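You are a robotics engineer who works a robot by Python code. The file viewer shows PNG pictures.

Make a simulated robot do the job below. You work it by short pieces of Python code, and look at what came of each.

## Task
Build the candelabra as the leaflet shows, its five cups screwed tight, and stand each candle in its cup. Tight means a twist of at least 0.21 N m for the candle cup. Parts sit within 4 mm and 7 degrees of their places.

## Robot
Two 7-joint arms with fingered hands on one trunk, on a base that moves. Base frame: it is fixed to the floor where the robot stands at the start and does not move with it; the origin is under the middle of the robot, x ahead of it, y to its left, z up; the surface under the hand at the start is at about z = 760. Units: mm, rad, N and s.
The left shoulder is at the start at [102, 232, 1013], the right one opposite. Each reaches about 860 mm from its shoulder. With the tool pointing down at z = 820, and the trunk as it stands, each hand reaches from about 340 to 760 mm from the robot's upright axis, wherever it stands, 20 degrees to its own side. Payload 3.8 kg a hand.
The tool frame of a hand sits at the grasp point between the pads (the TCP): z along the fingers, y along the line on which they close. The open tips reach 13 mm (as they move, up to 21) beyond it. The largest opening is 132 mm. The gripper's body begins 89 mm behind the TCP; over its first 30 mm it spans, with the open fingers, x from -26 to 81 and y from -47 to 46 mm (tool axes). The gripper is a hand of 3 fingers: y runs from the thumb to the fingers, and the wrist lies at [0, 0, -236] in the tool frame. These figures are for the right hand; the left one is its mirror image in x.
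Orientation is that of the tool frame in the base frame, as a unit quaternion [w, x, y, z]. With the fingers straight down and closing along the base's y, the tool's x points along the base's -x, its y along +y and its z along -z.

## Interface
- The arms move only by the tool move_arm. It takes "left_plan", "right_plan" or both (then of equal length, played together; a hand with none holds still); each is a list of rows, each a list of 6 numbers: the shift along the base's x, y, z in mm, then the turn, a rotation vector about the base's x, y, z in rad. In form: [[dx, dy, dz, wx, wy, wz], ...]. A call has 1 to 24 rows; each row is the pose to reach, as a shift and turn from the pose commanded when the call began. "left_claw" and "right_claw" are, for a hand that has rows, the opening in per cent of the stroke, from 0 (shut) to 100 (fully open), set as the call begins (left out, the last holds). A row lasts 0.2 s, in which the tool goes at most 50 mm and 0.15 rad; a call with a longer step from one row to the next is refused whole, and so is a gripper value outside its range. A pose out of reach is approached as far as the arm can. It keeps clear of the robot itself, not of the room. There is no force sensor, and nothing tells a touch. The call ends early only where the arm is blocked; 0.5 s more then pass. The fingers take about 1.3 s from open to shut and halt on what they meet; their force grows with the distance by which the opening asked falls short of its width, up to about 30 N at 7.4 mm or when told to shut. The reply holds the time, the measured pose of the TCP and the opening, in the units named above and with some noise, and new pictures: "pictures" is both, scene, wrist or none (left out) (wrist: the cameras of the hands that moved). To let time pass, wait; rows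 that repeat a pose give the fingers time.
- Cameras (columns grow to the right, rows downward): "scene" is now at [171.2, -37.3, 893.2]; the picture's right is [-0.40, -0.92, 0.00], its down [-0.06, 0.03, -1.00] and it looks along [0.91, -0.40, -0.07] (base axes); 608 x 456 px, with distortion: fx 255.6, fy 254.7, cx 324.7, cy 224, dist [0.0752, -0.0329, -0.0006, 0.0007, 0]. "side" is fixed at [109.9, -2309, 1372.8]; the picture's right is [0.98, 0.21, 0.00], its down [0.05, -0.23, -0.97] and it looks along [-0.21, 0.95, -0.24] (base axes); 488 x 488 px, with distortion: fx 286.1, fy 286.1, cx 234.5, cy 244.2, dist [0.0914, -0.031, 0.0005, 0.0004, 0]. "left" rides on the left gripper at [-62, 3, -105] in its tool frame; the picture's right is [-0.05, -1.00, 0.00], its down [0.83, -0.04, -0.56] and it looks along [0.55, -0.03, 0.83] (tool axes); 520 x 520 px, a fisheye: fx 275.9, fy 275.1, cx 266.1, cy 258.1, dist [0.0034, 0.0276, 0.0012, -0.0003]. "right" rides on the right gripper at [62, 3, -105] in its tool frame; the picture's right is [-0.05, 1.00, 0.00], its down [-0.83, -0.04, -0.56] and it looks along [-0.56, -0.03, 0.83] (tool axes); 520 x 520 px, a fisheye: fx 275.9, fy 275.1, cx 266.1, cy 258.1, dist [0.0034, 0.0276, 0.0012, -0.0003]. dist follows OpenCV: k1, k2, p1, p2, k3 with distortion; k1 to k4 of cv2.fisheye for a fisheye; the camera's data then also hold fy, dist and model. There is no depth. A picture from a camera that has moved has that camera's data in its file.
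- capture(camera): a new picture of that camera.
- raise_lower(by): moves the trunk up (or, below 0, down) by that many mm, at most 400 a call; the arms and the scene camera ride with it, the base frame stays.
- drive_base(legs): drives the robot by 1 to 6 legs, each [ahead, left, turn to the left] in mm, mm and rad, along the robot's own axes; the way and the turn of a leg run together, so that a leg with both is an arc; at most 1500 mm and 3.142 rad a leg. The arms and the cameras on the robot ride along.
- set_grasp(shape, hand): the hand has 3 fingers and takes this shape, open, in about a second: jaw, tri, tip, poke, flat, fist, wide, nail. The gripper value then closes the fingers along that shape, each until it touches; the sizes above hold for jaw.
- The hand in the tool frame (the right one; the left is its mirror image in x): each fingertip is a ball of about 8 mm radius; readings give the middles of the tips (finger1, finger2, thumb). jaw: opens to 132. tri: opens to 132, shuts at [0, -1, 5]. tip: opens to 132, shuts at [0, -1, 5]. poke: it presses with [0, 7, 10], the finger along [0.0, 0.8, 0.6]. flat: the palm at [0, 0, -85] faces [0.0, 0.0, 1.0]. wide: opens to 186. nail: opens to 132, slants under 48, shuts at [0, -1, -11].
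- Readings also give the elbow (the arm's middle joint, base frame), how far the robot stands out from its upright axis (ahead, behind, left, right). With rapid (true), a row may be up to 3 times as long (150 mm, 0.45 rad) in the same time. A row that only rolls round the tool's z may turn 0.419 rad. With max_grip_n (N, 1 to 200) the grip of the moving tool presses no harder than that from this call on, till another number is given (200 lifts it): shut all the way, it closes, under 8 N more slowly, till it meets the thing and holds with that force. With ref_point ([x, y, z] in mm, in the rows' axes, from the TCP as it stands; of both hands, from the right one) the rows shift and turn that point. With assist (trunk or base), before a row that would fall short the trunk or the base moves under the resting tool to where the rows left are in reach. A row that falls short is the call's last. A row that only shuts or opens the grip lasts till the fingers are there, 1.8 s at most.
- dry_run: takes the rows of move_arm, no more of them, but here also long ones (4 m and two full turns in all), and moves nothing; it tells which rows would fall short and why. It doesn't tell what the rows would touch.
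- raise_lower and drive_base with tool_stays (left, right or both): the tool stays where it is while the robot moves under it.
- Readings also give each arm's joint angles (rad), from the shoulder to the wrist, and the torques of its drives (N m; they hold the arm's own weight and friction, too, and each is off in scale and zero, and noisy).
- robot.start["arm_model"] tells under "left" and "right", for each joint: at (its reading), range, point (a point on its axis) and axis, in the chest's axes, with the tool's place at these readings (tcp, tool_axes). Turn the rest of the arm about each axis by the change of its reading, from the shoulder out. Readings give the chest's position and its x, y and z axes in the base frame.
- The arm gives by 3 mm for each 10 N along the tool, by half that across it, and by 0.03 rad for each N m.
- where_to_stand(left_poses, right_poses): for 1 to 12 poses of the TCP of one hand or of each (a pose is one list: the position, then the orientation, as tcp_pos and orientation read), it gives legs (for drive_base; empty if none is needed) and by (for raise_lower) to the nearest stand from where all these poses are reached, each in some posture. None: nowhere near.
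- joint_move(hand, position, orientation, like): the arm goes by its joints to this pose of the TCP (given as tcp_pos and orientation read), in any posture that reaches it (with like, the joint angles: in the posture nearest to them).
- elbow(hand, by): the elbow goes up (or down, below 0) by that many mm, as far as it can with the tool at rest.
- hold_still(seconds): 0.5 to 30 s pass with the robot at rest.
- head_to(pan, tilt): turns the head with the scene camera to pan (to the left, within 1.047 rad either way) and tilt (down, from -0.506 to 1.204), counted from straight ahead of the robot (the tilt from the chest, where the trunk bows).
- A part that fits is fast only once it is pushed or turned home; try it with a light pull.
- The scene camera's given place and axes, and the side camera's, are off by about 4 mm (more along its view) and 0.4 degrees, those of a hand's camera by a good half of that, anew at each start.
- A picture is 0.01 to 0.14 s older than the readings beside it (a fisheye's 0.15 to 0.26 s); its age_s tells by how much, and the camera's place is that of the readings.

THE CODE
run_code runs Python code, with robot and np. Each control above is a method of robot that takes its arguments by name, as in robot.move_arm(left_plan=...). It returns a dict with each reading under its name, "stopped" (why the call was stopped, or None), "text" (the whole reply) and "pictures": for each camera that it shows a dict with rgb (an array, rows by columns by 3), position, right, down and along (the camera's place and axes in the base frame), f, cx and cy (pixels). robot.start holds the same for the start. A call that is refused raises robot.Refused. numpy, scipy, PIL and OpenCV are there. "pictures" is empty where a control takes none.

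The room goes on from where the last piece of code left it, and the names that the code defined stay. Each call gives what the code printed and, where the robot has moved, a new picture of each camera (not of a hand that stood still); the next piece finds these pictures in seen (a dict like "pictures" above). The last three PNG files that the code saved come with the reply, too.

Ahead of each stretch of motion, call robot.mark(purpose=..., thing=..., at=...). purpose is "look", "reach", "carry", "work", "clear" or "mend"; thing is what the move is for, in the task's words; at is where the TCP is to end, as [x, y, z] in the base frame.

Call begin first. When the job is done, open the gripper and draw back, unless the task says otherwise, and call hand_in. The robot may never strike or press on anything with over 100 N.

Request:
begin()

```text
The code runs in /workdir/runs/start0.
time_s: 0.0
left_tcp_pos: [523.8, 2.0, 987.2]
left_orientation: [-0.001, 0.0, 1.0, 0.0]
left_width: 132.0
left_shape: jaw
left_fingertips: [[-11.8, 74.5, 4.8], [12.3, 73.8, 4.6], [0.2, -74.8, 4.1]]
left_joint angles: [2.436, 0.709, -1.211, 1.328, -1.272, 1.862, -0.342]
left_joint torques: [13.44, 2.27, 2.78, -0.42, -0.21, 0.04, 0.0]
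left_elbow: [400.3, 260.1, 1129.5]
right_tcp_pos: [314.5, -306.7, 1071.0]
right_orientation: [0.0, 0.001, 1.0, 0.0]
right_width: 131.9
right_shape: jaw
right_fingertips: [[12.8, 73.5, 4.6], [-12.6, 73.5, 4.7], [0.0, -74.9, 4.4]]
right_joint angles: [0.735, 2.154, 0.642, 1.948, -0.707, 1.972, 2.485]
right_joint torques: [5.53, 8.27, 6.0, -3.62, -0.02, 0.01, 0.07]
right_elbow: [136.5, -505.7, 1169.9]
trunk travel left (down, up): [-300.0, 182.0]
robot x, y, heading: [1.2, -2.8, 0.001]
stands out: [611.0, 289.0, 328.0, 580.0]
chest position: [54.6, 0.1, 1001.6]
chest axes: [[0.8433, 0.0, -0.5375], [0.0, 1.0, 0.0], [0.5375, 0.0, 0.8433]]
head pan, tilt: [-0.414, 0.068]
at 0 s; pictures: scene, right, left, side
```

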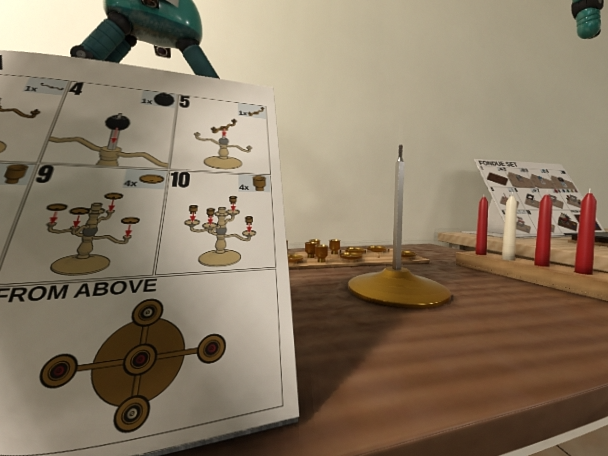

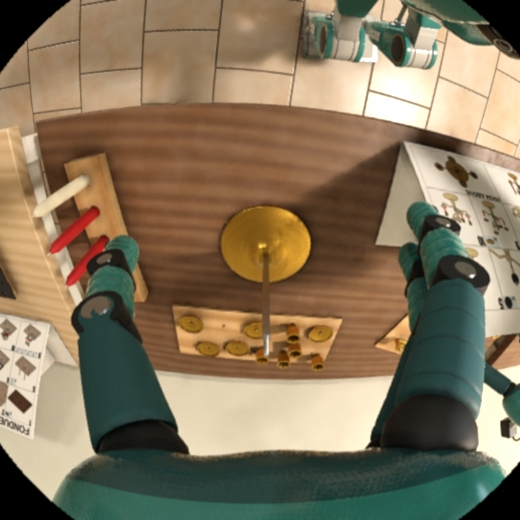

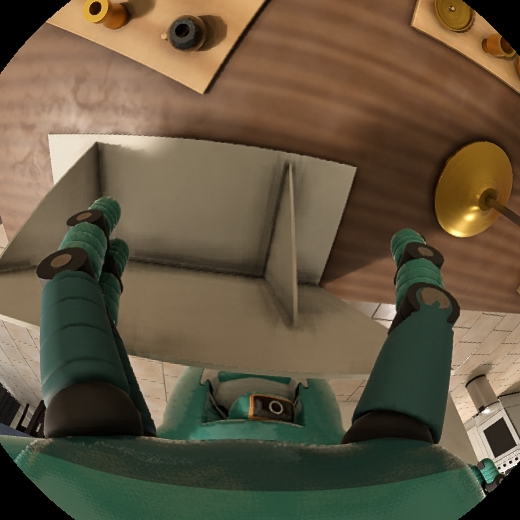

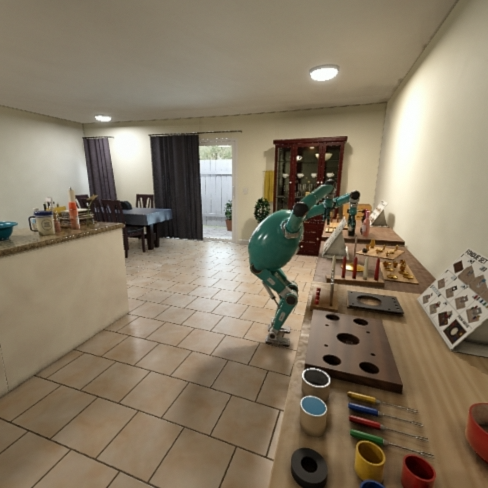

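```python
import numpy as np, cv2, json
from PIL import Image
s=robot.start
print(s.keys())
for k,v in s['pictures'].items():
    print(k,{a:(b if a!='rgb' else b.shape) for a,b in v.items()})
print(json.dumps(s['arm_model'],default=lambda o: np.array(o).tolist()))
def up(p,name,scale=2,box=None):
    im=Image.fromarray(p['rgb'] if isinstance(p,dict) else p)
    if box: im=im.crop(box)
    im=im.resize((int(im.width*scale),int(im.height*scale)),Image.LANCZOS)
    im.save(name)
up(s['pictures']['scene'],'a.png',2.5)
up(s['pictures']['right'],'b.png',2.5)
up(s['pictures']['side'],'c.png',6,(280,170,460,330))
```

```text
dict_keys(['stopped', 'text', 'time_s', 'left_tcp_pos', 'left_orientation', 'left_width', 'left_shape', 'left_fingertips', 'left_joint angles', 'left_joint torques', 'left_elbow', 'right_tcp_pos', 'right_orientation', 'right_width', 'right_shape', 'right_fingertips', 'right_joint angles', 'right_joint torques', 'right_elbow', 'trunk travel left (down, up)', 'robot x, y, heading', 'stands out', 'chest position', 'chest axes', 'head pan, tilt', 'pictures', 'arm_model'])
scene {'position': array([171.2, -37.3, 893.2]), 'right': array([-0.4014, -0.9159,  0.    ]), 'down': array([-0.0619,  0.0271, -0.9977]), 'along': array([ 0.9138, -0.4005, -0.0676]), 'f': 255.6, 'cx': 324.7, 'cy': 224.0, 'fy': 254.7, 'dist': array([ 0.0752, -0.0329, -0.0006,  0.0007,  0.    ]), 'model': 'radial', 'age_s': 0.03, 'rgb': (456, 608, 3)}
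right {'position': array([ 253.1, -303.7, 1175.4]), 'right': array([5.230e-02, 9.987e-01, 3.000e-04]), 'down': array([ 0.8303, -0.0436,  0.5555]), 'along': array([ 0.5548, -0.0289, -0.8315]), 'f': 275.9, 'cx': 266.1, 'cy': 258.1, 'fy': 275.1, 'dist': array([ 0.0034,  0.0276,  0.0012, -0.0003]), 'model': 'fisheye', 'age_s': 0.199, 'rgb': (520, 520, 3)}
left {'position': array([ 586.1,    6.1, 1092.1]), 'right': array([ 5.270e-02, -9.986e-01, -2.000e-04]), 'down': array([-0.8307, -0.0439,  0.555 ]), 'along': array([-0.5542, -0.0289, -0.8319]), 'f': 275.9, 'cx': 266.1, 'cy': 258.1, 'fy': 275.1, 'dist': array([ 0.0034,  0.0276,  0.0012, -0.0003]), 'model': 'fisheye', 'age_s': 0.211, 'rgb': (520, 520, 3)}
side {'position': array([  109.9, -2309. ,  1372.8]), 'right': array([0.9774, 0.2113, 0.    ]), 'down': array([ 0.0506, -0.2342, -0.9709]), 'along': array([-0.2052,  0.9489, -0.2396]), 'f': 286.1, 'cx': 234.5, 'cy': 244.2, 'fy': 286.1, 'dist': array([ 0.0914, -0.031 ,  0.0005,  0.0004,  0.    ]), 'model': 'radial', 'age_s': 0.024, 'rgb': (488, 488, 3)}
{"left": {"at": [2.43683, 0.70878, -1.21196, 1.32837, -1.272, 1.86279, -0.34296], "range": [[-1.15192, 2.96706], [-0.40143, 2.56563], [-2.56563, 2.56563], [0.03491, 2.51327], [-2.86234, 2.86234], [-2.00713, 2.00713], [-3.00197, 3.00197]], "point": [[20.0, 173.9, 0.0], [33.2, 232.3, 34.3], [90.7, 249.0, 110.3], [224.1, 259.4, 294.4], [252.5, 185.4, 354.9], [276.2, 2.8, 439.1], [305.7, 2.8, 392.7]], "axis": [[0.0, -0.9553, -0.2955], [-0.7618, -0.1915, 0.6189], [-0.5945, -0.1732, -0.7853], [0.8037, -0.1601, -0.5731], [-0.117, 0.9018, -0.4159], [0.7941, 0.3364, 0.5061], [-0.5374, 0.0, 0.8433]], "slides": [false, false, false, false, false, false, false], "tcp": [403.2, 2.9, 239.8], "tool_axes": [[-0.8433, -0.0002, -0.5374], [-0.0002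, 1.0, -0.0001], [0.5374, 0.0, -0.8433]]}, "right": {"at": [0.73426, 2.15339, 0.64141, 1.94709, -0.70721, 1.97309, 2.48465], "range": [[-1.15192, 2.96706], [-0.40143, 2.56563], [-2.56563, 2.56563], [0.03491, 2.51327], [-2.86234, 2.86234], [-2.00713, 2.00713], [-3.00197, 3.00197]], "point": [[20.0, -173.9, 0.0], [33.7, -241.4, 5.0], [15.6, -324.2, 51.6], [-20.4, -504.3, 186.0], [1.9, -453.7, 269.1], [55.3, -306.4, 397.2], [84.9, -306.4, 350.8]], "axis": [[0.0, -0.9553, 0.2955], [-0.7423, -0.198, -0.6401], [-0.1869, -0.8563, 0.4816], [-0.9597, 0.2638, 0.0966], [0.2638, 0.7277, 0.6332], [-0.6667, 0.6119, -0.4255], [0.5382, 0.0003, -0.8428]], "slides": [false, false, false, false, false, false, false], "tcp": [182.5, -306.4, 198.0], "tool_axes": [[-0.8428, 0.0016, -0.5382], [0.0012, 1.0, 0.0011], [0.5382, 0.0003, -0.8428]]}}
at 0 s; pictures: a.png, b.png, c.png
```

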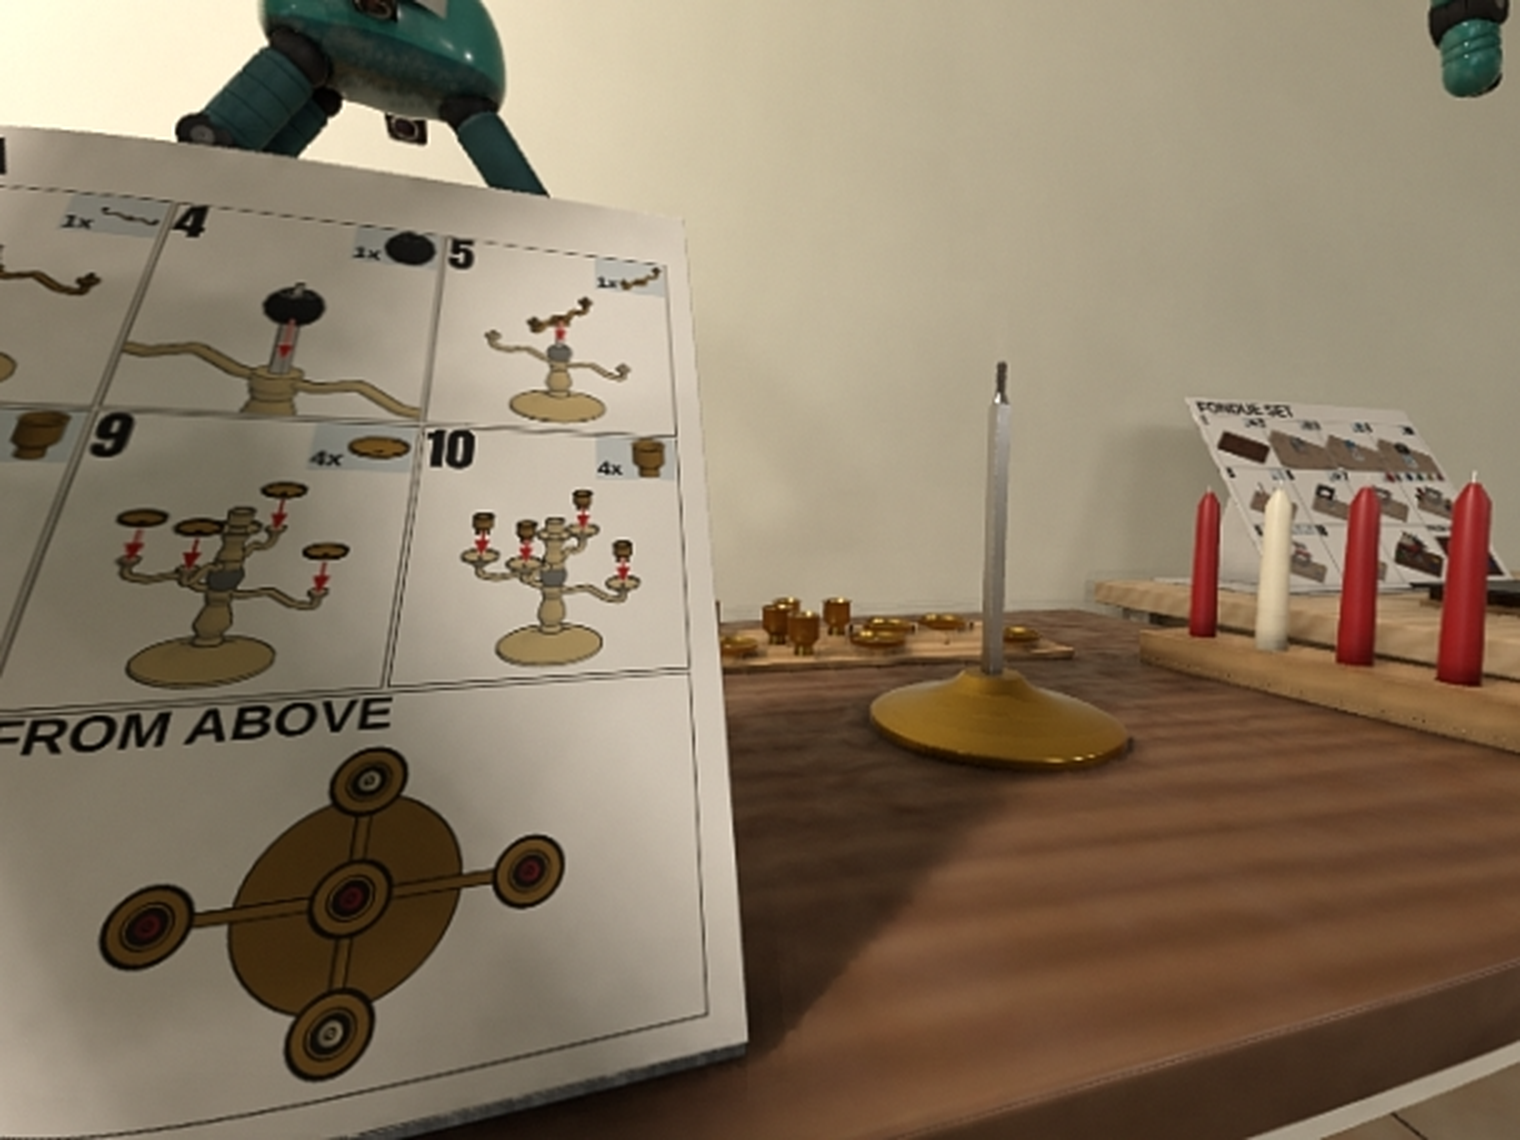

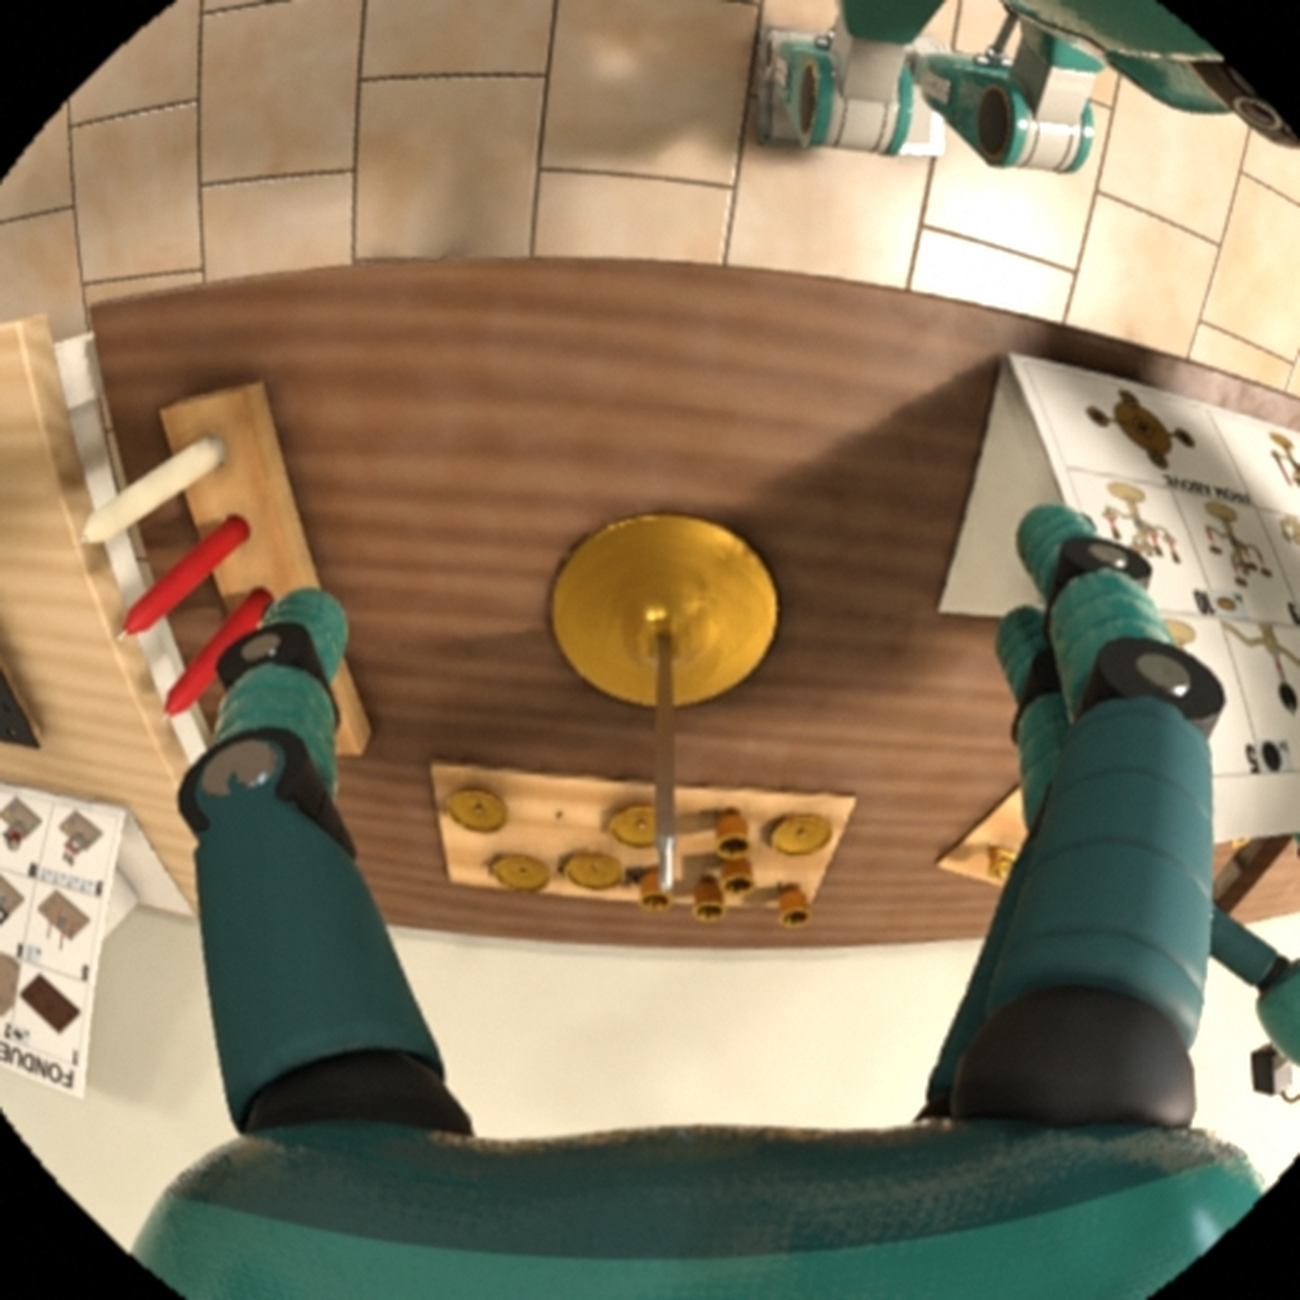

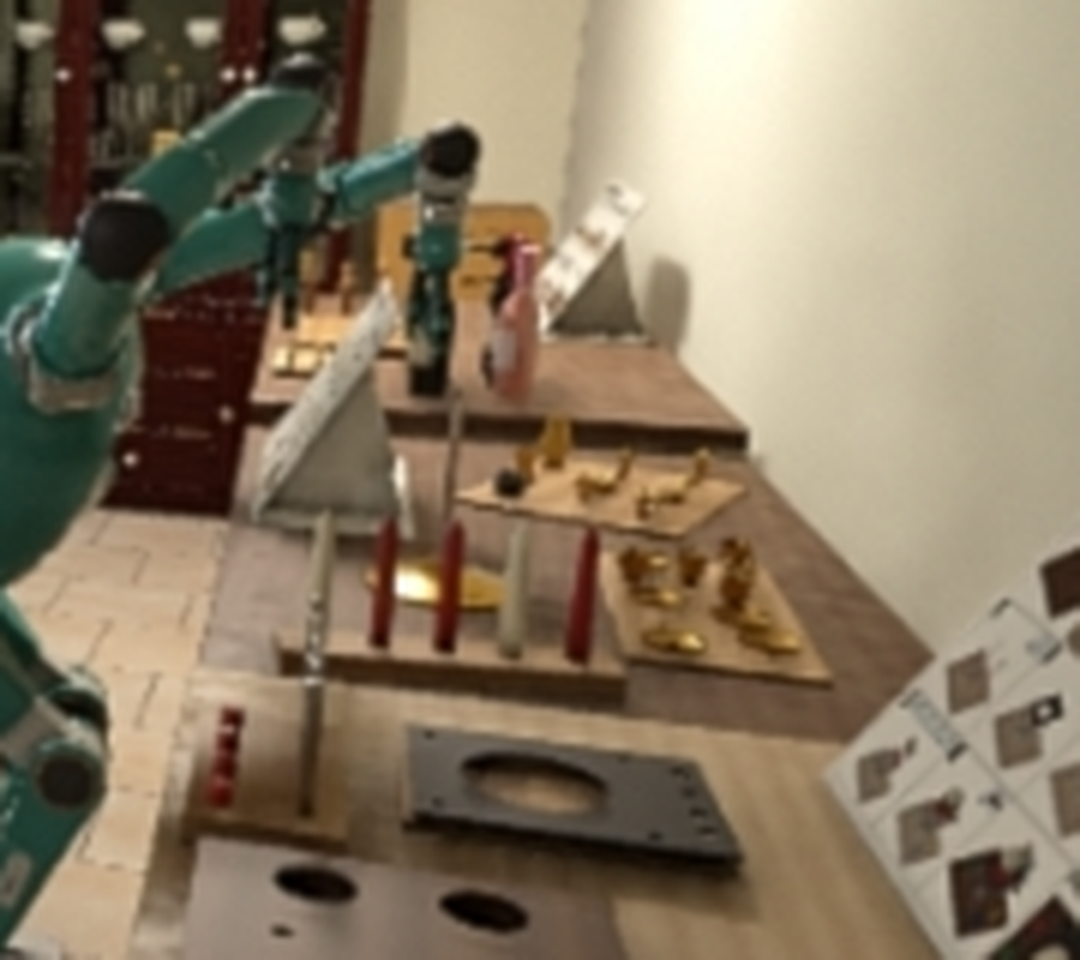

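```python
robot.mark(purpose="look",thing="leaflet",at=s['left_tcp_pos'])
r=robot.head_to(pan=0.22,tilt=0.1)
print(r['text'])
p=r['pictures']['scene']; P_leaf=p
print({a:(b if a!='rgb' else b.shape) for a,b in p.items()})
up(p,'a.png',3)
```

```text
time_s: 1.4
left_tcp_pos: [523.7, 1.9, 987.2]
left_orientation: [-0.001, 0.0, 1.0, 0.0]
left_width: 132.0
left_shape: jaw
left_fingertips: [[-11.8, 74.5, 4.8], [12.3, 73.8, 4.6], [0.2, -74.8, 4.1]]
left_joint angles: [2.436, 0.709, -1.211, 1.328, -1.272, 1.862, -0.342]
left_joint torques: [13.49, 2.35, 2.82, -0.4, -0.21, 0.03, -0.01]
left_elbow: [400.3, 260.1, 1129.5]
right_tcp_pos: [314.5, -306.7, 1071.0]
right_orientation: [0.0, 0.001, 1.0, 0.0]
right_width: 131.9
right_shape: jaw
right_fingertips: [[12.8, 73.5, 4.6], [-12.6, 73.5, 4.7], [0.0, -74.9, 4.4]]
right_joint angles: [0.735, 2.154, 0.642, 1.948, -0.707, 1.972, 2.485]
right_joint torques: [5.61, 8.24, 6.09, -3.62, -0.03, 0.0, 0.08]
right_elbow: [136.5, -505.7, 1169.9]
trunk travel left (down, up): [-300.0, 182.0]
robot x, y, heading: [1.2, -2.8, 0.001]
stands out: [611.0, 289.0, 328.0, 580.0]
chest position: [54.6, 0.1, 1001.6]
chest axes: [[0.8432, 0.0, -0.5375], [0.0, 1.0, 0.0], [0.5375, 0.0, 0.8432]]
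head pan, tilt: [0.218, 0.099]
{'position': array([177.3,  20.2, 890.2]), 'right': array([ 0.2169, -0.9762,  0.    ]), 'down': array([-0.0973, -0.0216, -0.995 ]), 'along': array([ 0.9713,  0.2159, -0.0996]), 'f': 255.6, 'cx': 324.7, 'cy': 224.0, 'fy': 254.7, 'dist': array([ 0.0752, -0.0329, -0.0006,  0.0007,  0.    ]), 'model': 'radial', 'age_s': 0.054, 'rgb': (456, 608, 3)}
at 1 s; pictures: scene, side, a.png
```

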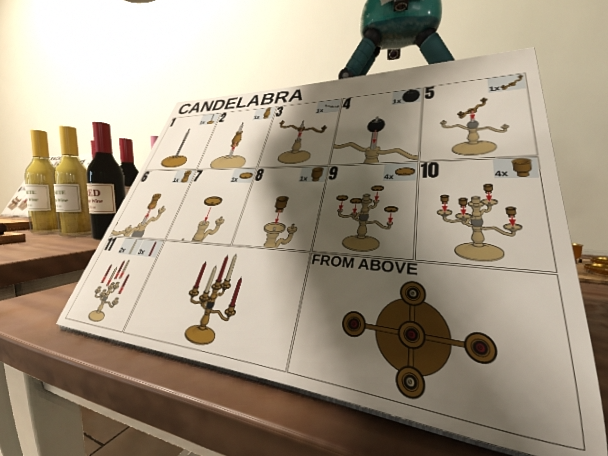

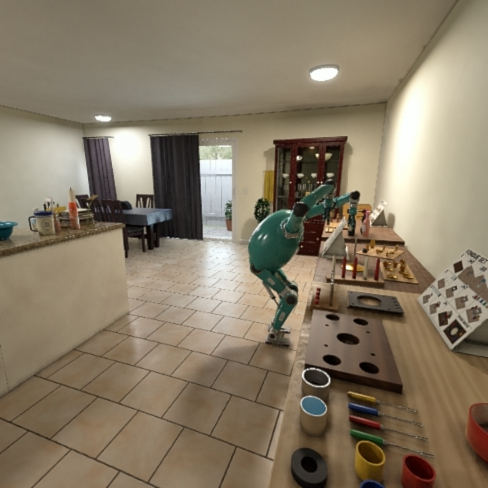

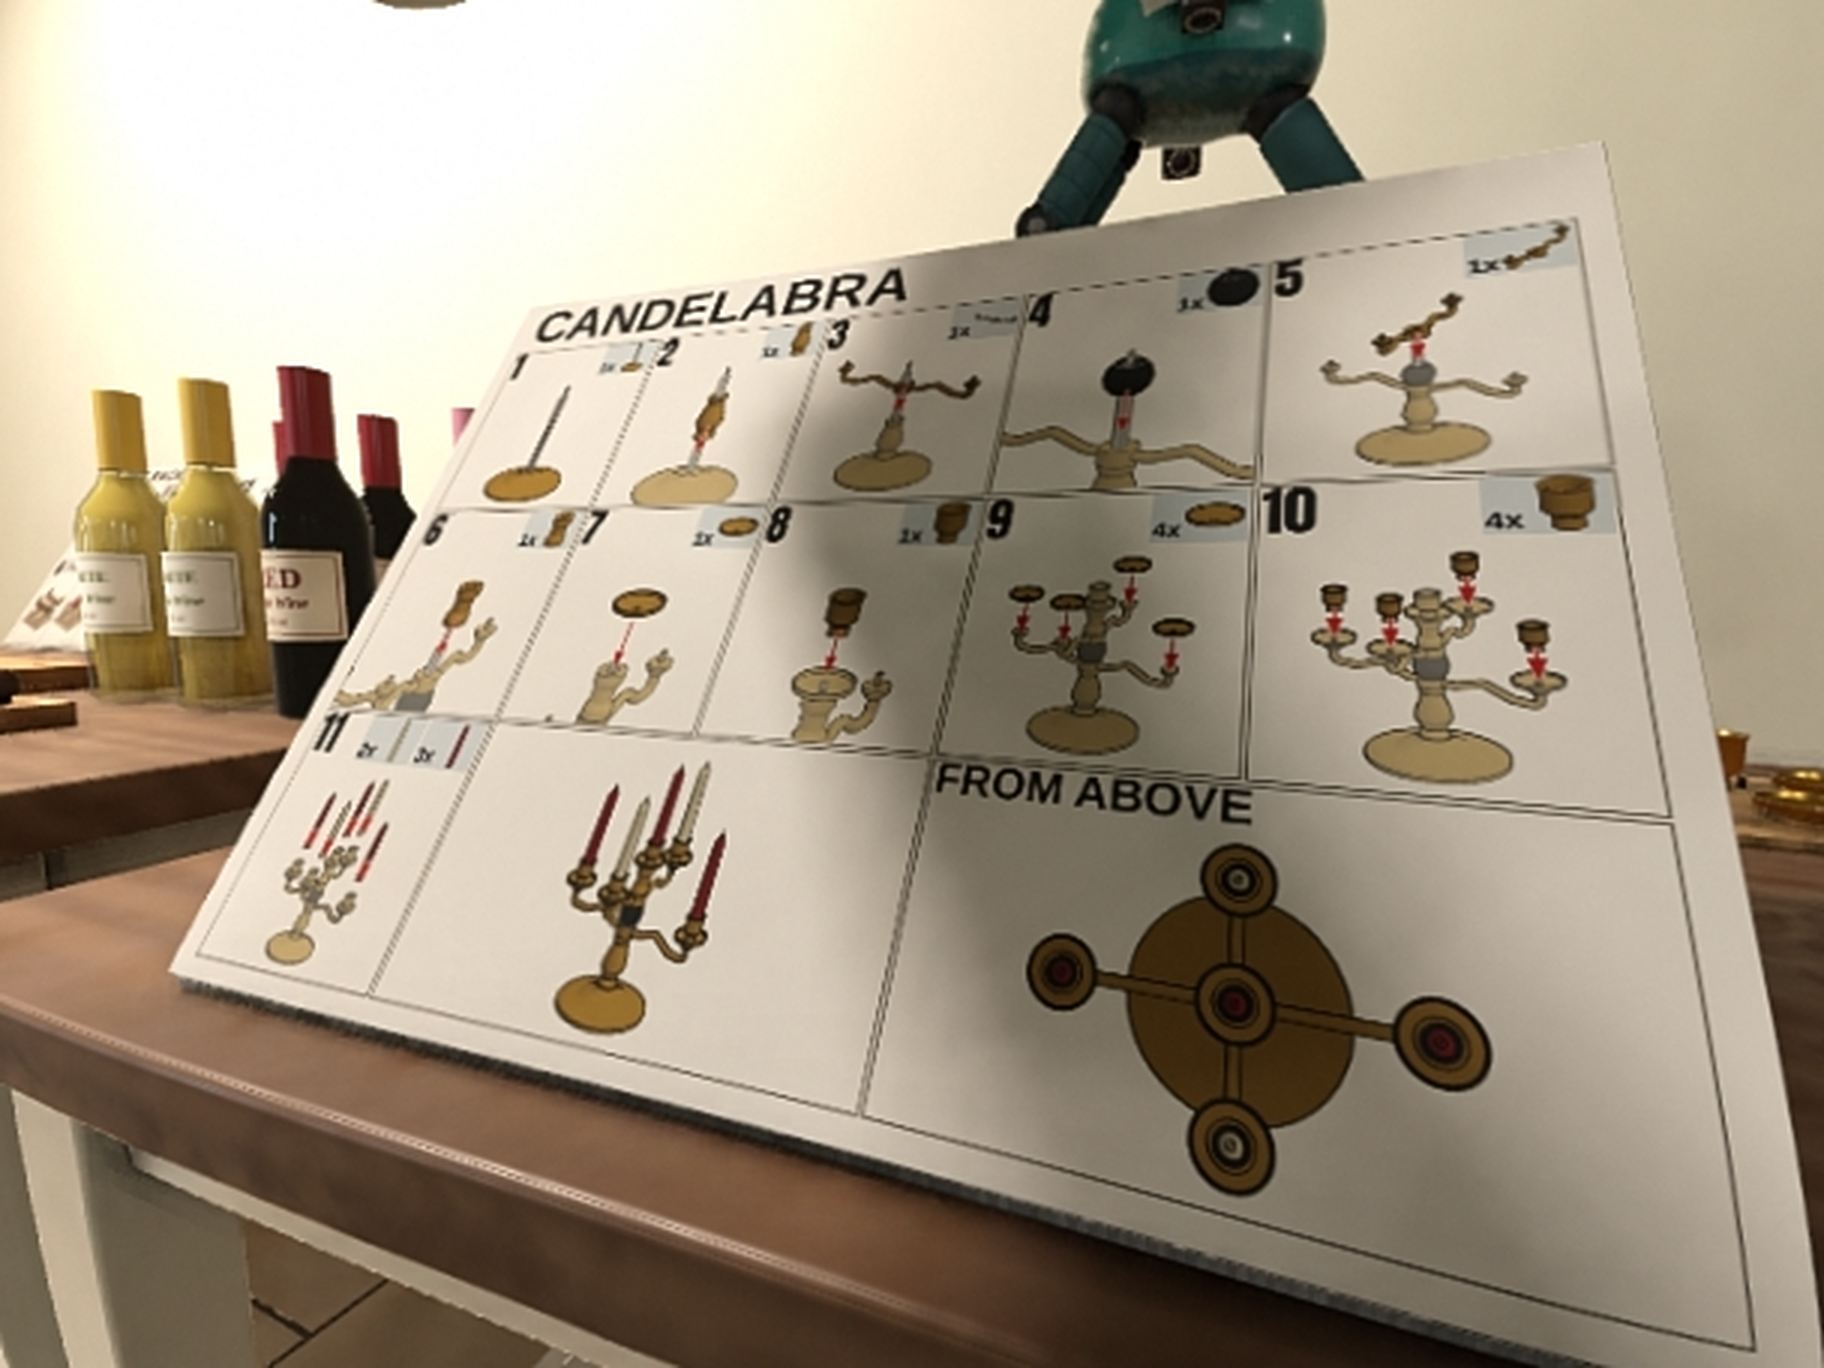

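```python
from scipy.spatial.transform import Rotation as Rot
from scipy.optimize import least_squares
np.set_printoptions(precision=3,suppress=True,linewidth=160)
def Rc(p): return np.stack([p['right'],p['down'],p['along']],1)
def Kc(p): return np.array([[p['f'],0,p['cx']],[0,p.get('fy',p['f']),p['cy']],[0,0,1.]])
def proj(p,X):
    X=np.asarray(X,float); sh=X.shape[:-1]
    Y=(X.reshape(-1,3)-p['position'])@Rc(p)
    d=p['dist']
    if p['model']=='fisheye':
        rr=np.hypot(Y[:,0],Y[:,1]); th=np.arctan2(rr,Y[:,2])
        td=th*(1+d[0]*th**2+d[1]*th**4+d[2]*th**6+d[3]*th**8)
        k=td/np.maximum(rr,1e-9); x=Y[:,0]*k; y=Y[:,1]*k
    else:
        a=Y[:,0]/Y[:,2]; b=Y[:,1]/Y[:,2]; r2=a*a+b*b
        k=1+d[0]*r2+d[1]*r2**2+d[4]*r2**3
        x=a*k+2*d[2]*a*b+d[3]*(r2+2*a*a); y=b*k+d[2]*(r2+2*b*b)+2*d[3]*a*b
    return np.stack([x*p['f']+p['cx'],y*p['fy']+p['cy']],1).reshape(sh+(2,))
def ray(p,uv):
    uv=np.asarray(uv,float); sh=uv.shape[:-1]; uv=uv.reshape(-1,2)
    x=(uv[:,0]-p['cx'])/p['f']; y=(uv[:,1]-p['cy'])/p['fy']; d=p['dist']
    if p['model']=='fisheye':
        td=np.hypot(x,y); th=td.copy()
        for i in range(30): th=td/(1+d[0]*th**2+d[1]*th**4+d[2]*th**6+d[3]*th**8)
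        k=np.sin(th)/np.maximum(td,1e-9); v=np.stack([x*k,y*k,np.cos(th)],1)
    else:
        a=x.copy();b=y.copy()
        for i in range(40):
            r2=a*a+b*b;k=1+d[0]*r2+d[1]*r2**2+d[4]*r2**3
            a=(x-2*d[2]*a*b-d[3]*(r2+2*a*a))/k; b=(y-d[2]*(r2+2*b*b)-2*d[3]*a*b)/k
        v=np.stack([a,b,np.ones_like(a)],1)
    v=v@Rc(p).T; v/=np.linalg.norm(v,axis=1,keepdims=True)
    return v.reshape(sh+(3,))
def onz(p,uv,z):
    v=ray(p,uv); t=(z-p['position'][2])/v[...,2]
    return p['position']+v*t[...,None]
def tri(obs):
    A=np.zeros((3,3));b=np.zeros(3)
    for p,uv in obs:
        v=ray(p,uv);M=np.eye(3)-np.outer(v,v);A+=M;b+=M@p['position']
    X=np.linalg.solve(A,b)
    return X,[np.round(proj(p,X)-np.array(uv),1) for p,uv in obs]
def cap(cam,n=1):
    ps=[]
    for i in range(n):
        r=robot.capture(camera=cam); ps.append(r['pictures'][cam])
    p=dict(ps[-1]); p['rgb']=np.mean([q['rgb'].astype(float) for q in ps],0).round().astype(np.uint8)
    for k in ['position','right','down','along']: p[k]=np.mean([q[k] for q in ps],0)
    p['read']={k:v for k,v in r.items() if k!='pictures'}
    return p
def remap(p,X):
    uv=proj(p,X).astype(np.float32)
    return cv2.remap(p['rgb'],uv[...,0],uv[...,1],cv2.INTER_CUBIC)
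S0=s['pictures']
P_leaf=cap('scene',4)
p=P_leaf
c=np.array([[530,305],[1604,142],[170,972]])/3
# homography in undistorted coordinates
pts=np.array([[515,353],[1577,218],[1753,1348],[197,955]])/3-1/3
v=ray(p,pts)@Rc(p); v=v[:,:2]/v[:,2:]
W,H=2000,1250
Hm=cv2.getPerspectiveTransform(np.float32([[0,0],[W,0],[W,H],[0,H]]),np.float32(v))
gx,gy=np.meshgrid(np.arange(W),np.arange(H))
q=np.stack([gx,gy,np.ones_like(gx)],-1)@Hm.T
q=q/q[...,2:]
im=remap(p,p['position']+q@Rc(p).T*100)
im=(255*(im/255.)**0.7).astype(np.uint8)
Image.fromarray(im).save('a.png')
print(P_leaf['read']['time_s'] if 'time_s' in P_leaf['read'] else P_leaf['read'].keys())
```

```text
dict_keys(['stopped', 'text', 'taken'])
at 1 s; pictures: a.png
```

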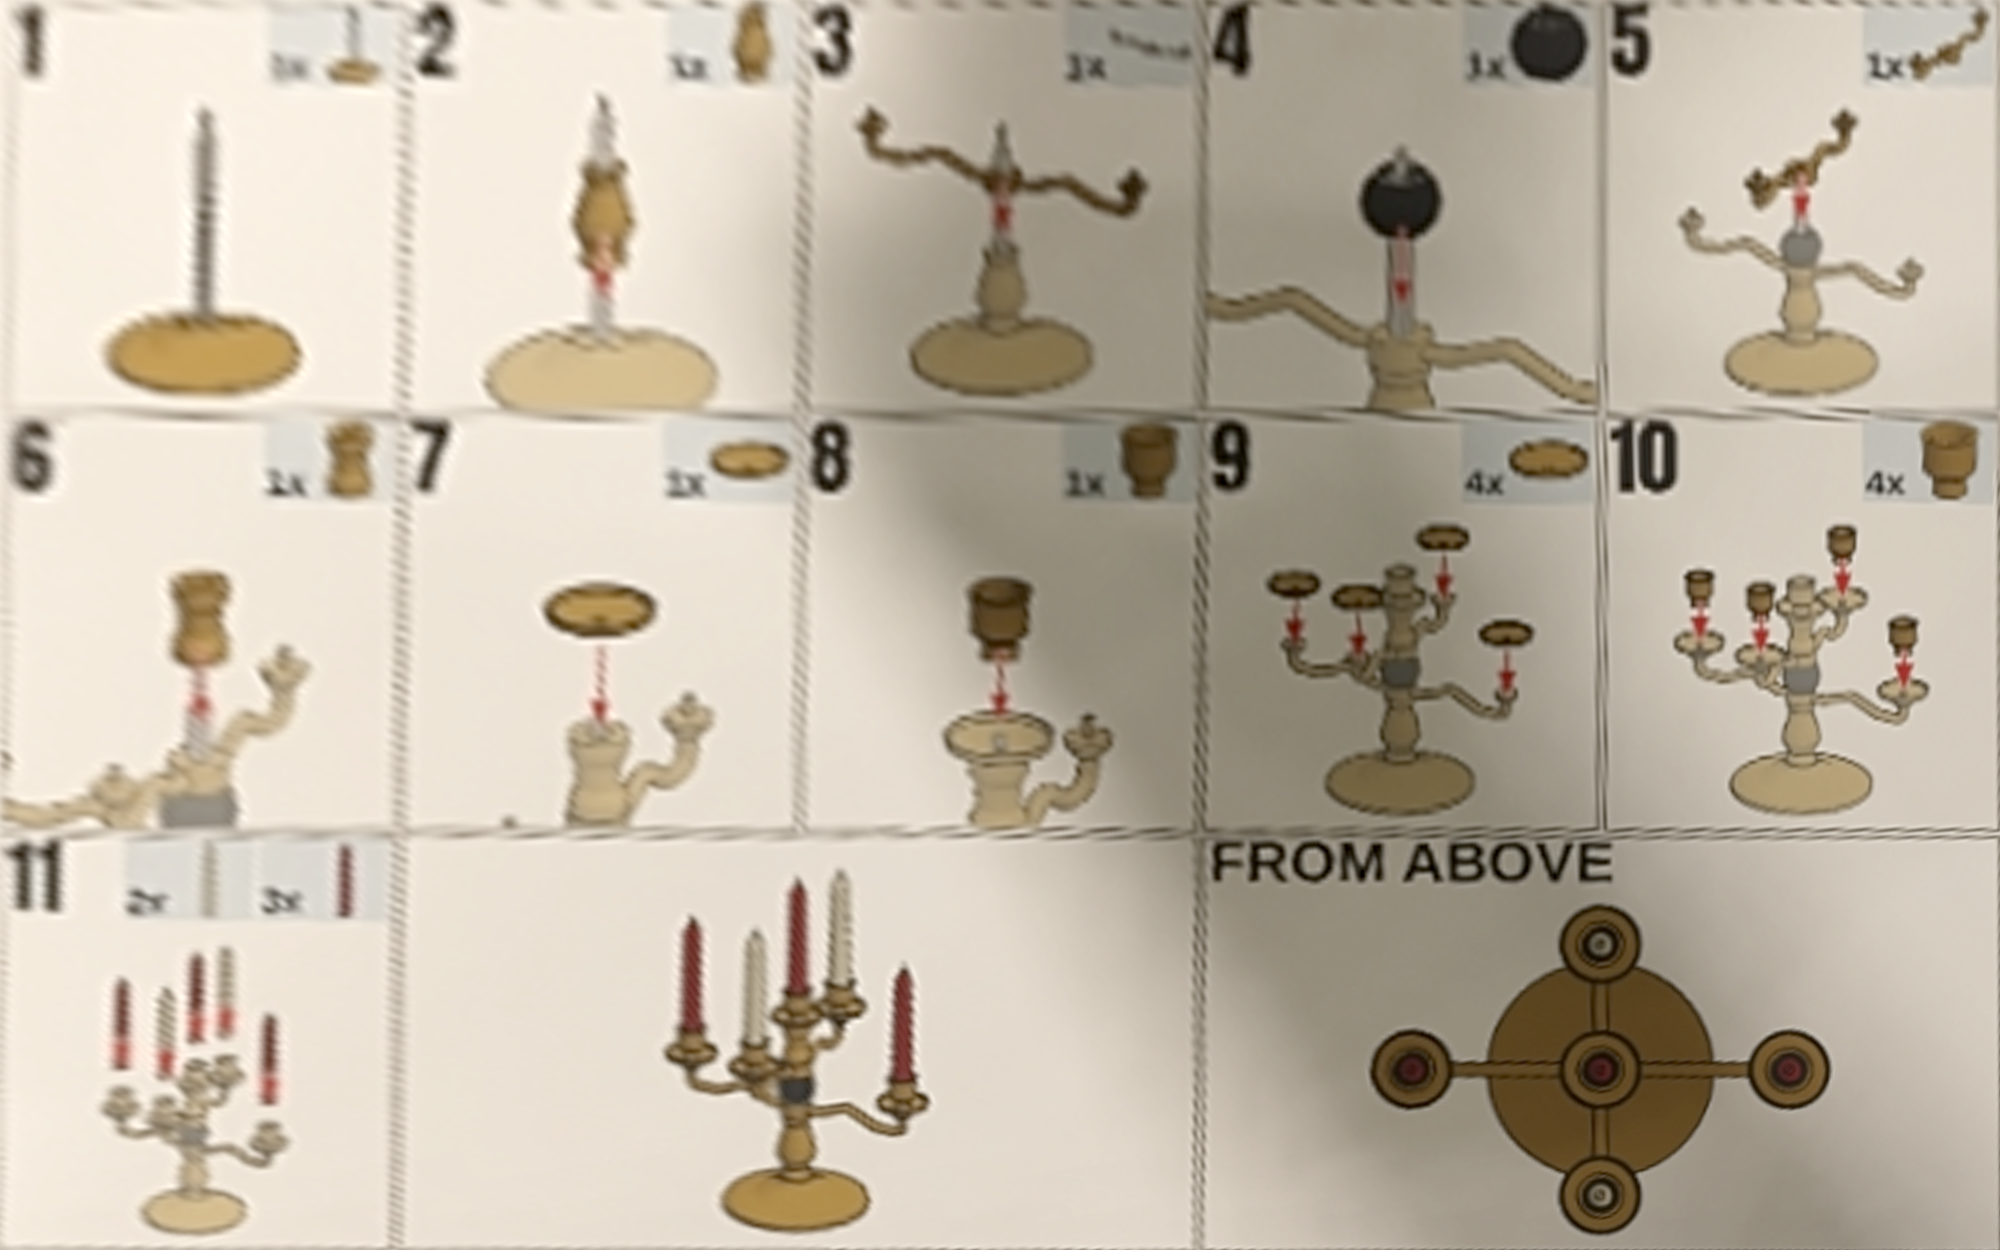

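```python
from PIL import ImageDraw
def ortho(p,z,xr,yr,res=1.0,name=None,grid=50,gamma=1.0):
    # picture: up = +x, right = -y
    xs=np.arange(xr[1],xr[0],-res); ys=np.arange(yr[1],yr[0],-res)
    gy,gx=np.meshgrid(ys,xs)
    im=remap(p,np.stack([gx,gy,np.full_like(gx,z,dtype=float)],-1))
    im=(255*(im/255.)**gamma).astype(np.uint8)
    im=Image.fromarray(im); d=ImageDraw.Draw(im,'RGBA')
    if grid:
        for x in np.arange(np.ceil(xr[0]/grid)*grid,xr[1],grid):
            r_=(xr[1]-x)/res; d.line([(0,r_),(im.width,r_)],fill=(0,255,255,70)); d.text((2,r_),str(int(x)),fill=(0,255,255,255))
        for y in np.arange(np.ceil(yr[0]/grid)*grid,yr[1],grid):
            c_=(yr[1]-y)/res; d.line([(c_,0),(c_,im.height)],fill=(0,255,255,70)); d.text((c_+2,2),str(int(y)),fill=(0,255,255,255))
    if name: im.save(name)
    return im
PR0=cap('right',4); PL0=cap('left',4); PS0=cap('side',6)
ortho(PR0,760,(150,1100),(-800,400),0.8,'a.png')
ortho(PL0,760,(150,1100),(-600,600),0.8,'b.png')
up(PL0,'c.png',6,(30,0,290,110))
print(PR0['read'])
```

```text
{'stopped': None, 'text': 'taken', 'taken': ''}
at 1 s; pictures: a.png, b.png, c.png
```

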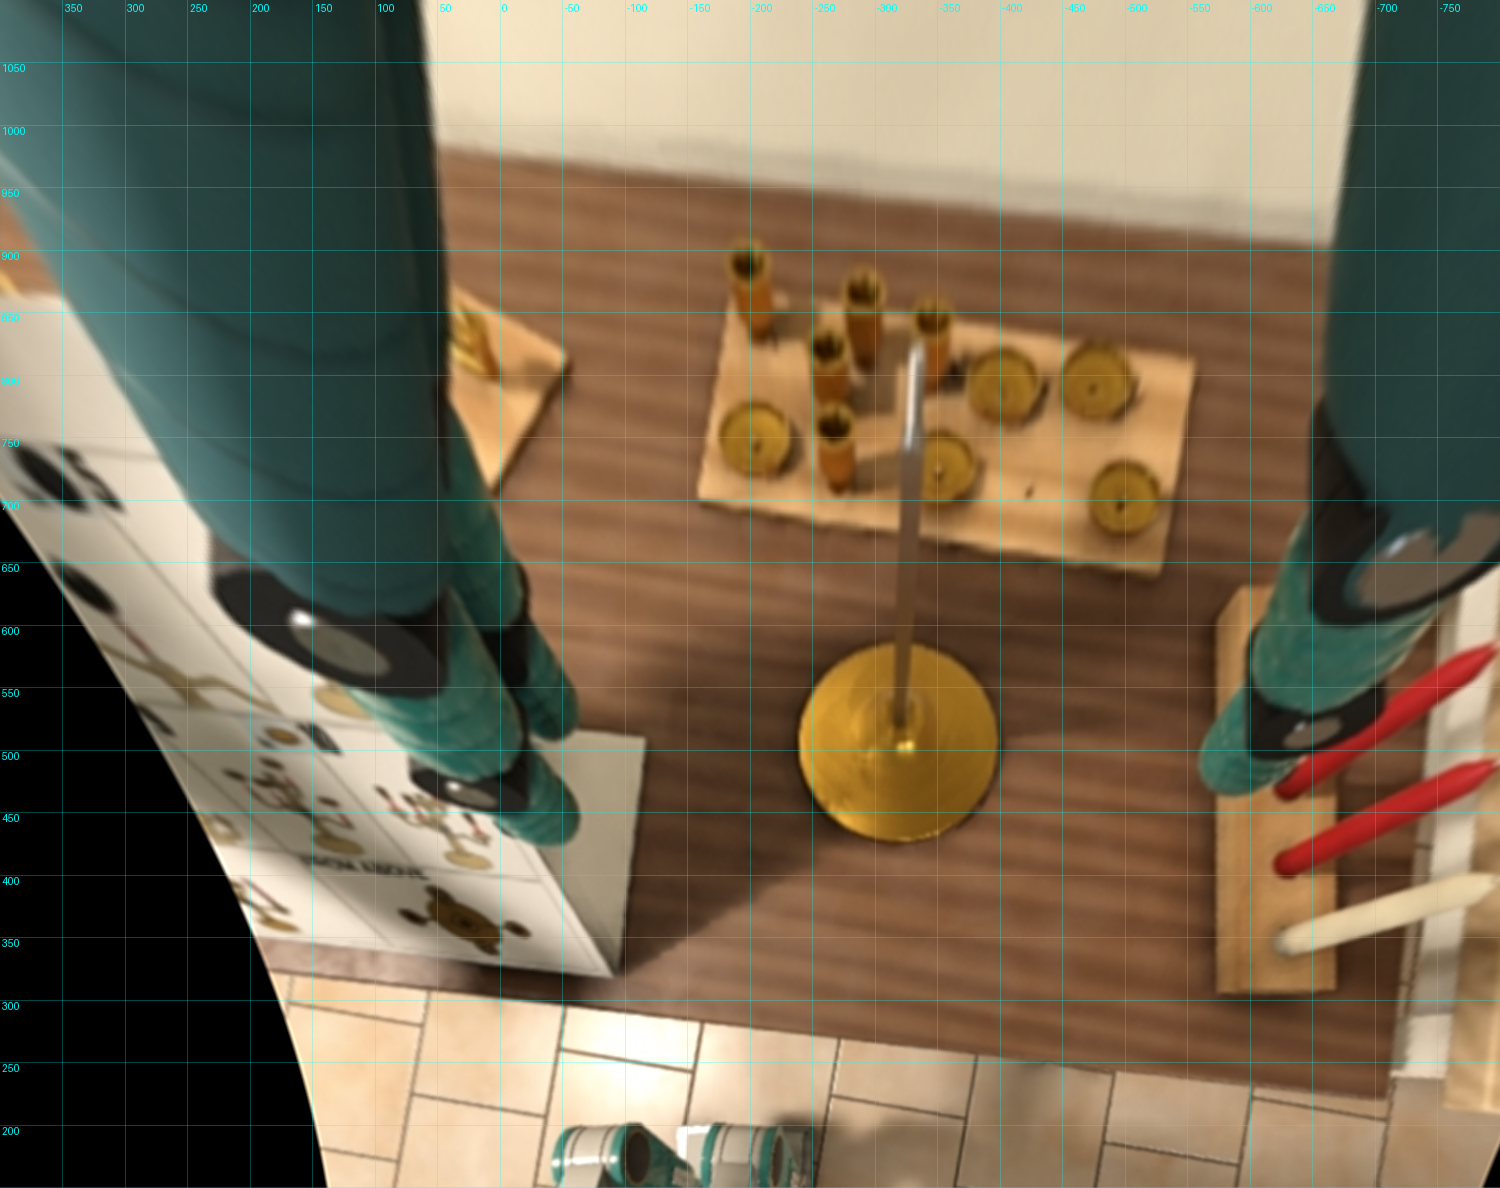

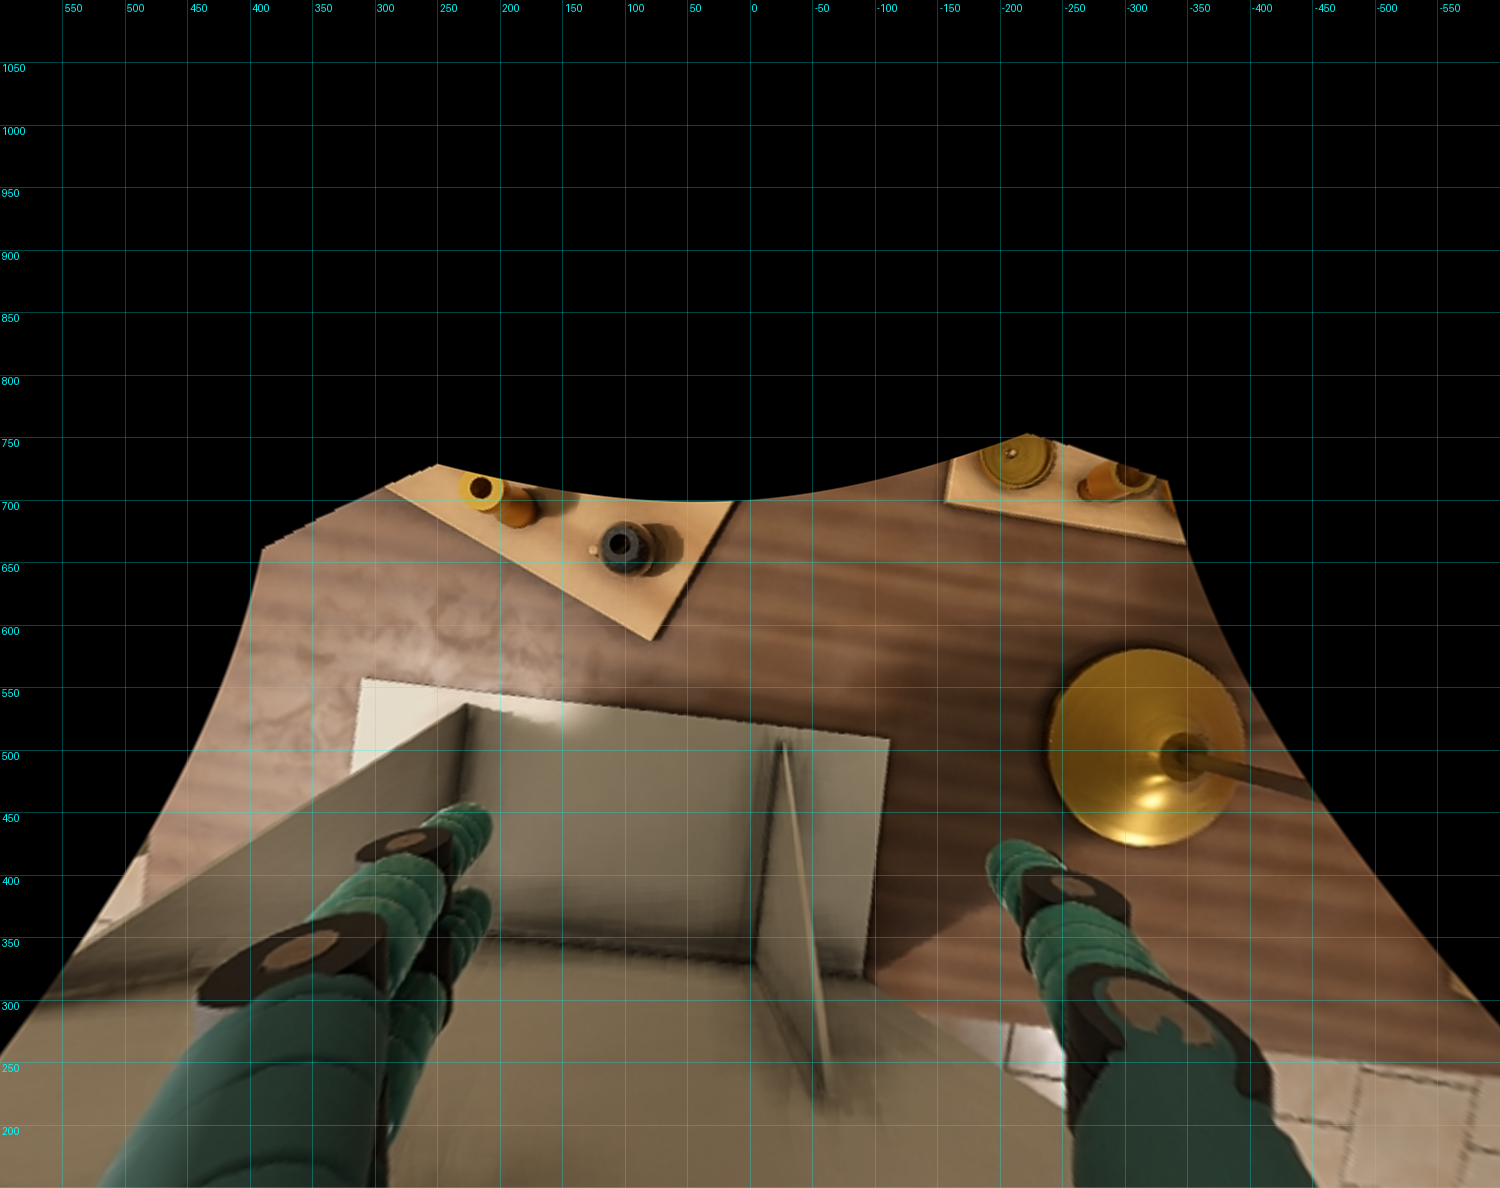

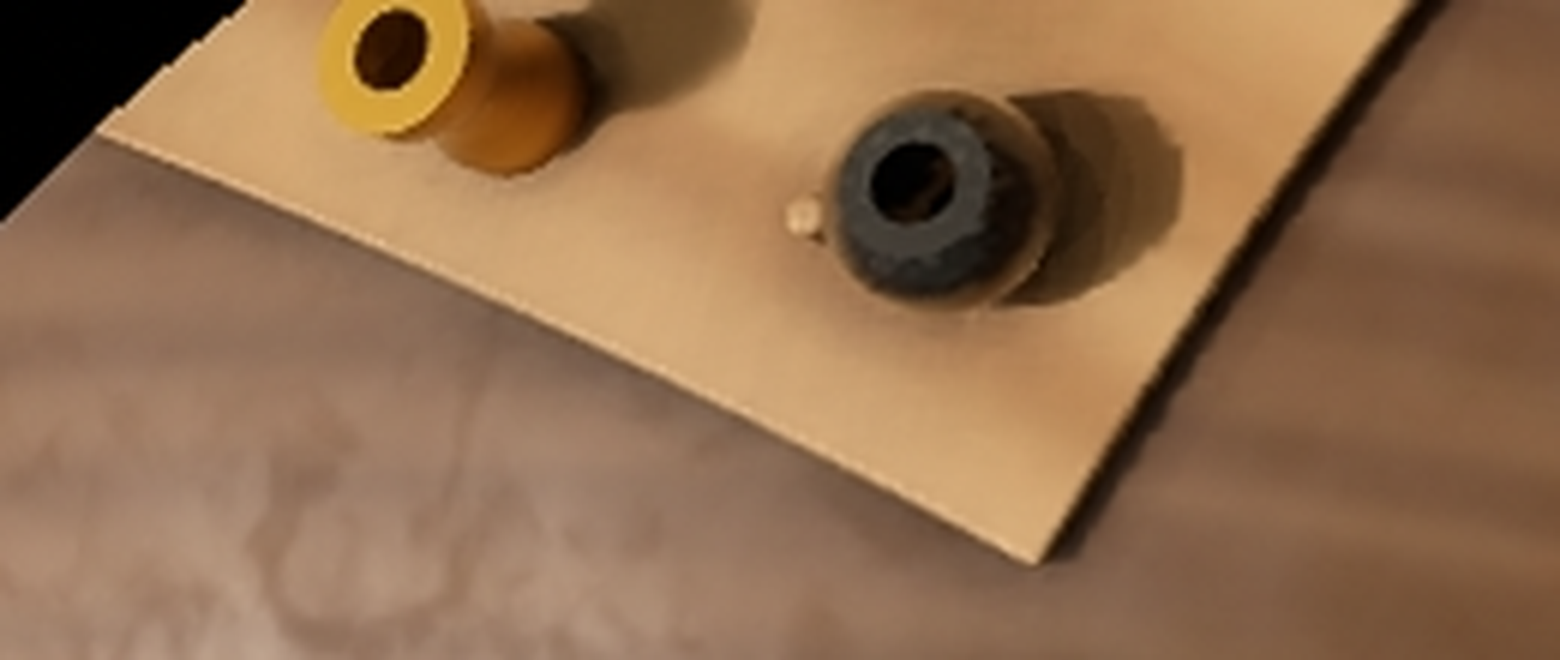

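```python
def crop(p,box,scale,name=None,marks=None,gamma=1.0,step=10,lines=None):
    x0,y0,x1,y1=box
    gx,gy=np.meshgrid((np.arange(int((x1-x0)*scale))+0.5)/scale+x0,(np.arange(int((y1-y0)*scale))+0.5)/scale+y0)
    im=cv2.remap(p['rgb'],gx.astype(np.float32),gy.astype(np.float32),cv2.INTER_CUBIC)
    im=(255*(im/255.)**gamma).astype(np.uint8)
    im=Image.fromarray(im); d=ImageDraw.Draw(im,'RGBA')
    if step:
        for x in range(int(np.ceil(x0/step)*step),int(x1),step):
            c_=(x-x0)*scale; d.line([(c_,0),(c_,8)],fill=(0,255,255,255)); d.text((c_+2,8),str(x),fill=(0,255,255,255))
            for y in range(int(np.ceil(y0/step)*step),int(y1),step):
                r_=(y-y0)*scale; d.point([(c_,r_),(c_-1,r_),(c_+1,r_),(c_,r_-1),(c_,r_+1)],fill=(0,255,255,200))
        for y in range(int(np.ceil(y0/step)*step),int(y1),step):
            r_=(y-y0)*scale; d.line([(0,r_),(8,r_)],fill=(0,255,255,255)); d.text((10,r_-5),str(y),fill=(0,255,255,255))
    if marks is not None:
        for uv in proj(p,np.array(marks,float).reshape(-1,3)):
            c_=(uv[0]-x0)*scale; r_=(uv[1]-y0)*scale
            d.line([(c_-5,r_),(c_+5,r_)],fill=(255,0,255,255)); d.line([(c_,r_-5),(c_,r_+5)],fill=(255,0,255,255))
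    if lines is not None:
        cols=[(0,255,0,200),(255,0,255,200),(0,160,255,220),(255,255,255,200)]
        for i,L in enumerate(lines):
            col=(0,255,0,200)
            if isinstance(L,tuple): L,ci=L; col=cols[ci]
            uv=proj(p,np.array(L,float)); d.line([((a-x0)*scale,(b-y0)*scale) for a,b in uv],fill=col)
    if name: im.save(name)
    return im
crop(PS0,(310,205,430,295),13,'a.png')
crop(S0['scene'],(340,135,460,315),7,'b.png')
crop(PR0,(170,195,350,380),7,'c.png')
```

```text
at 1 s; pictures: a.png, b.png, c.png
```

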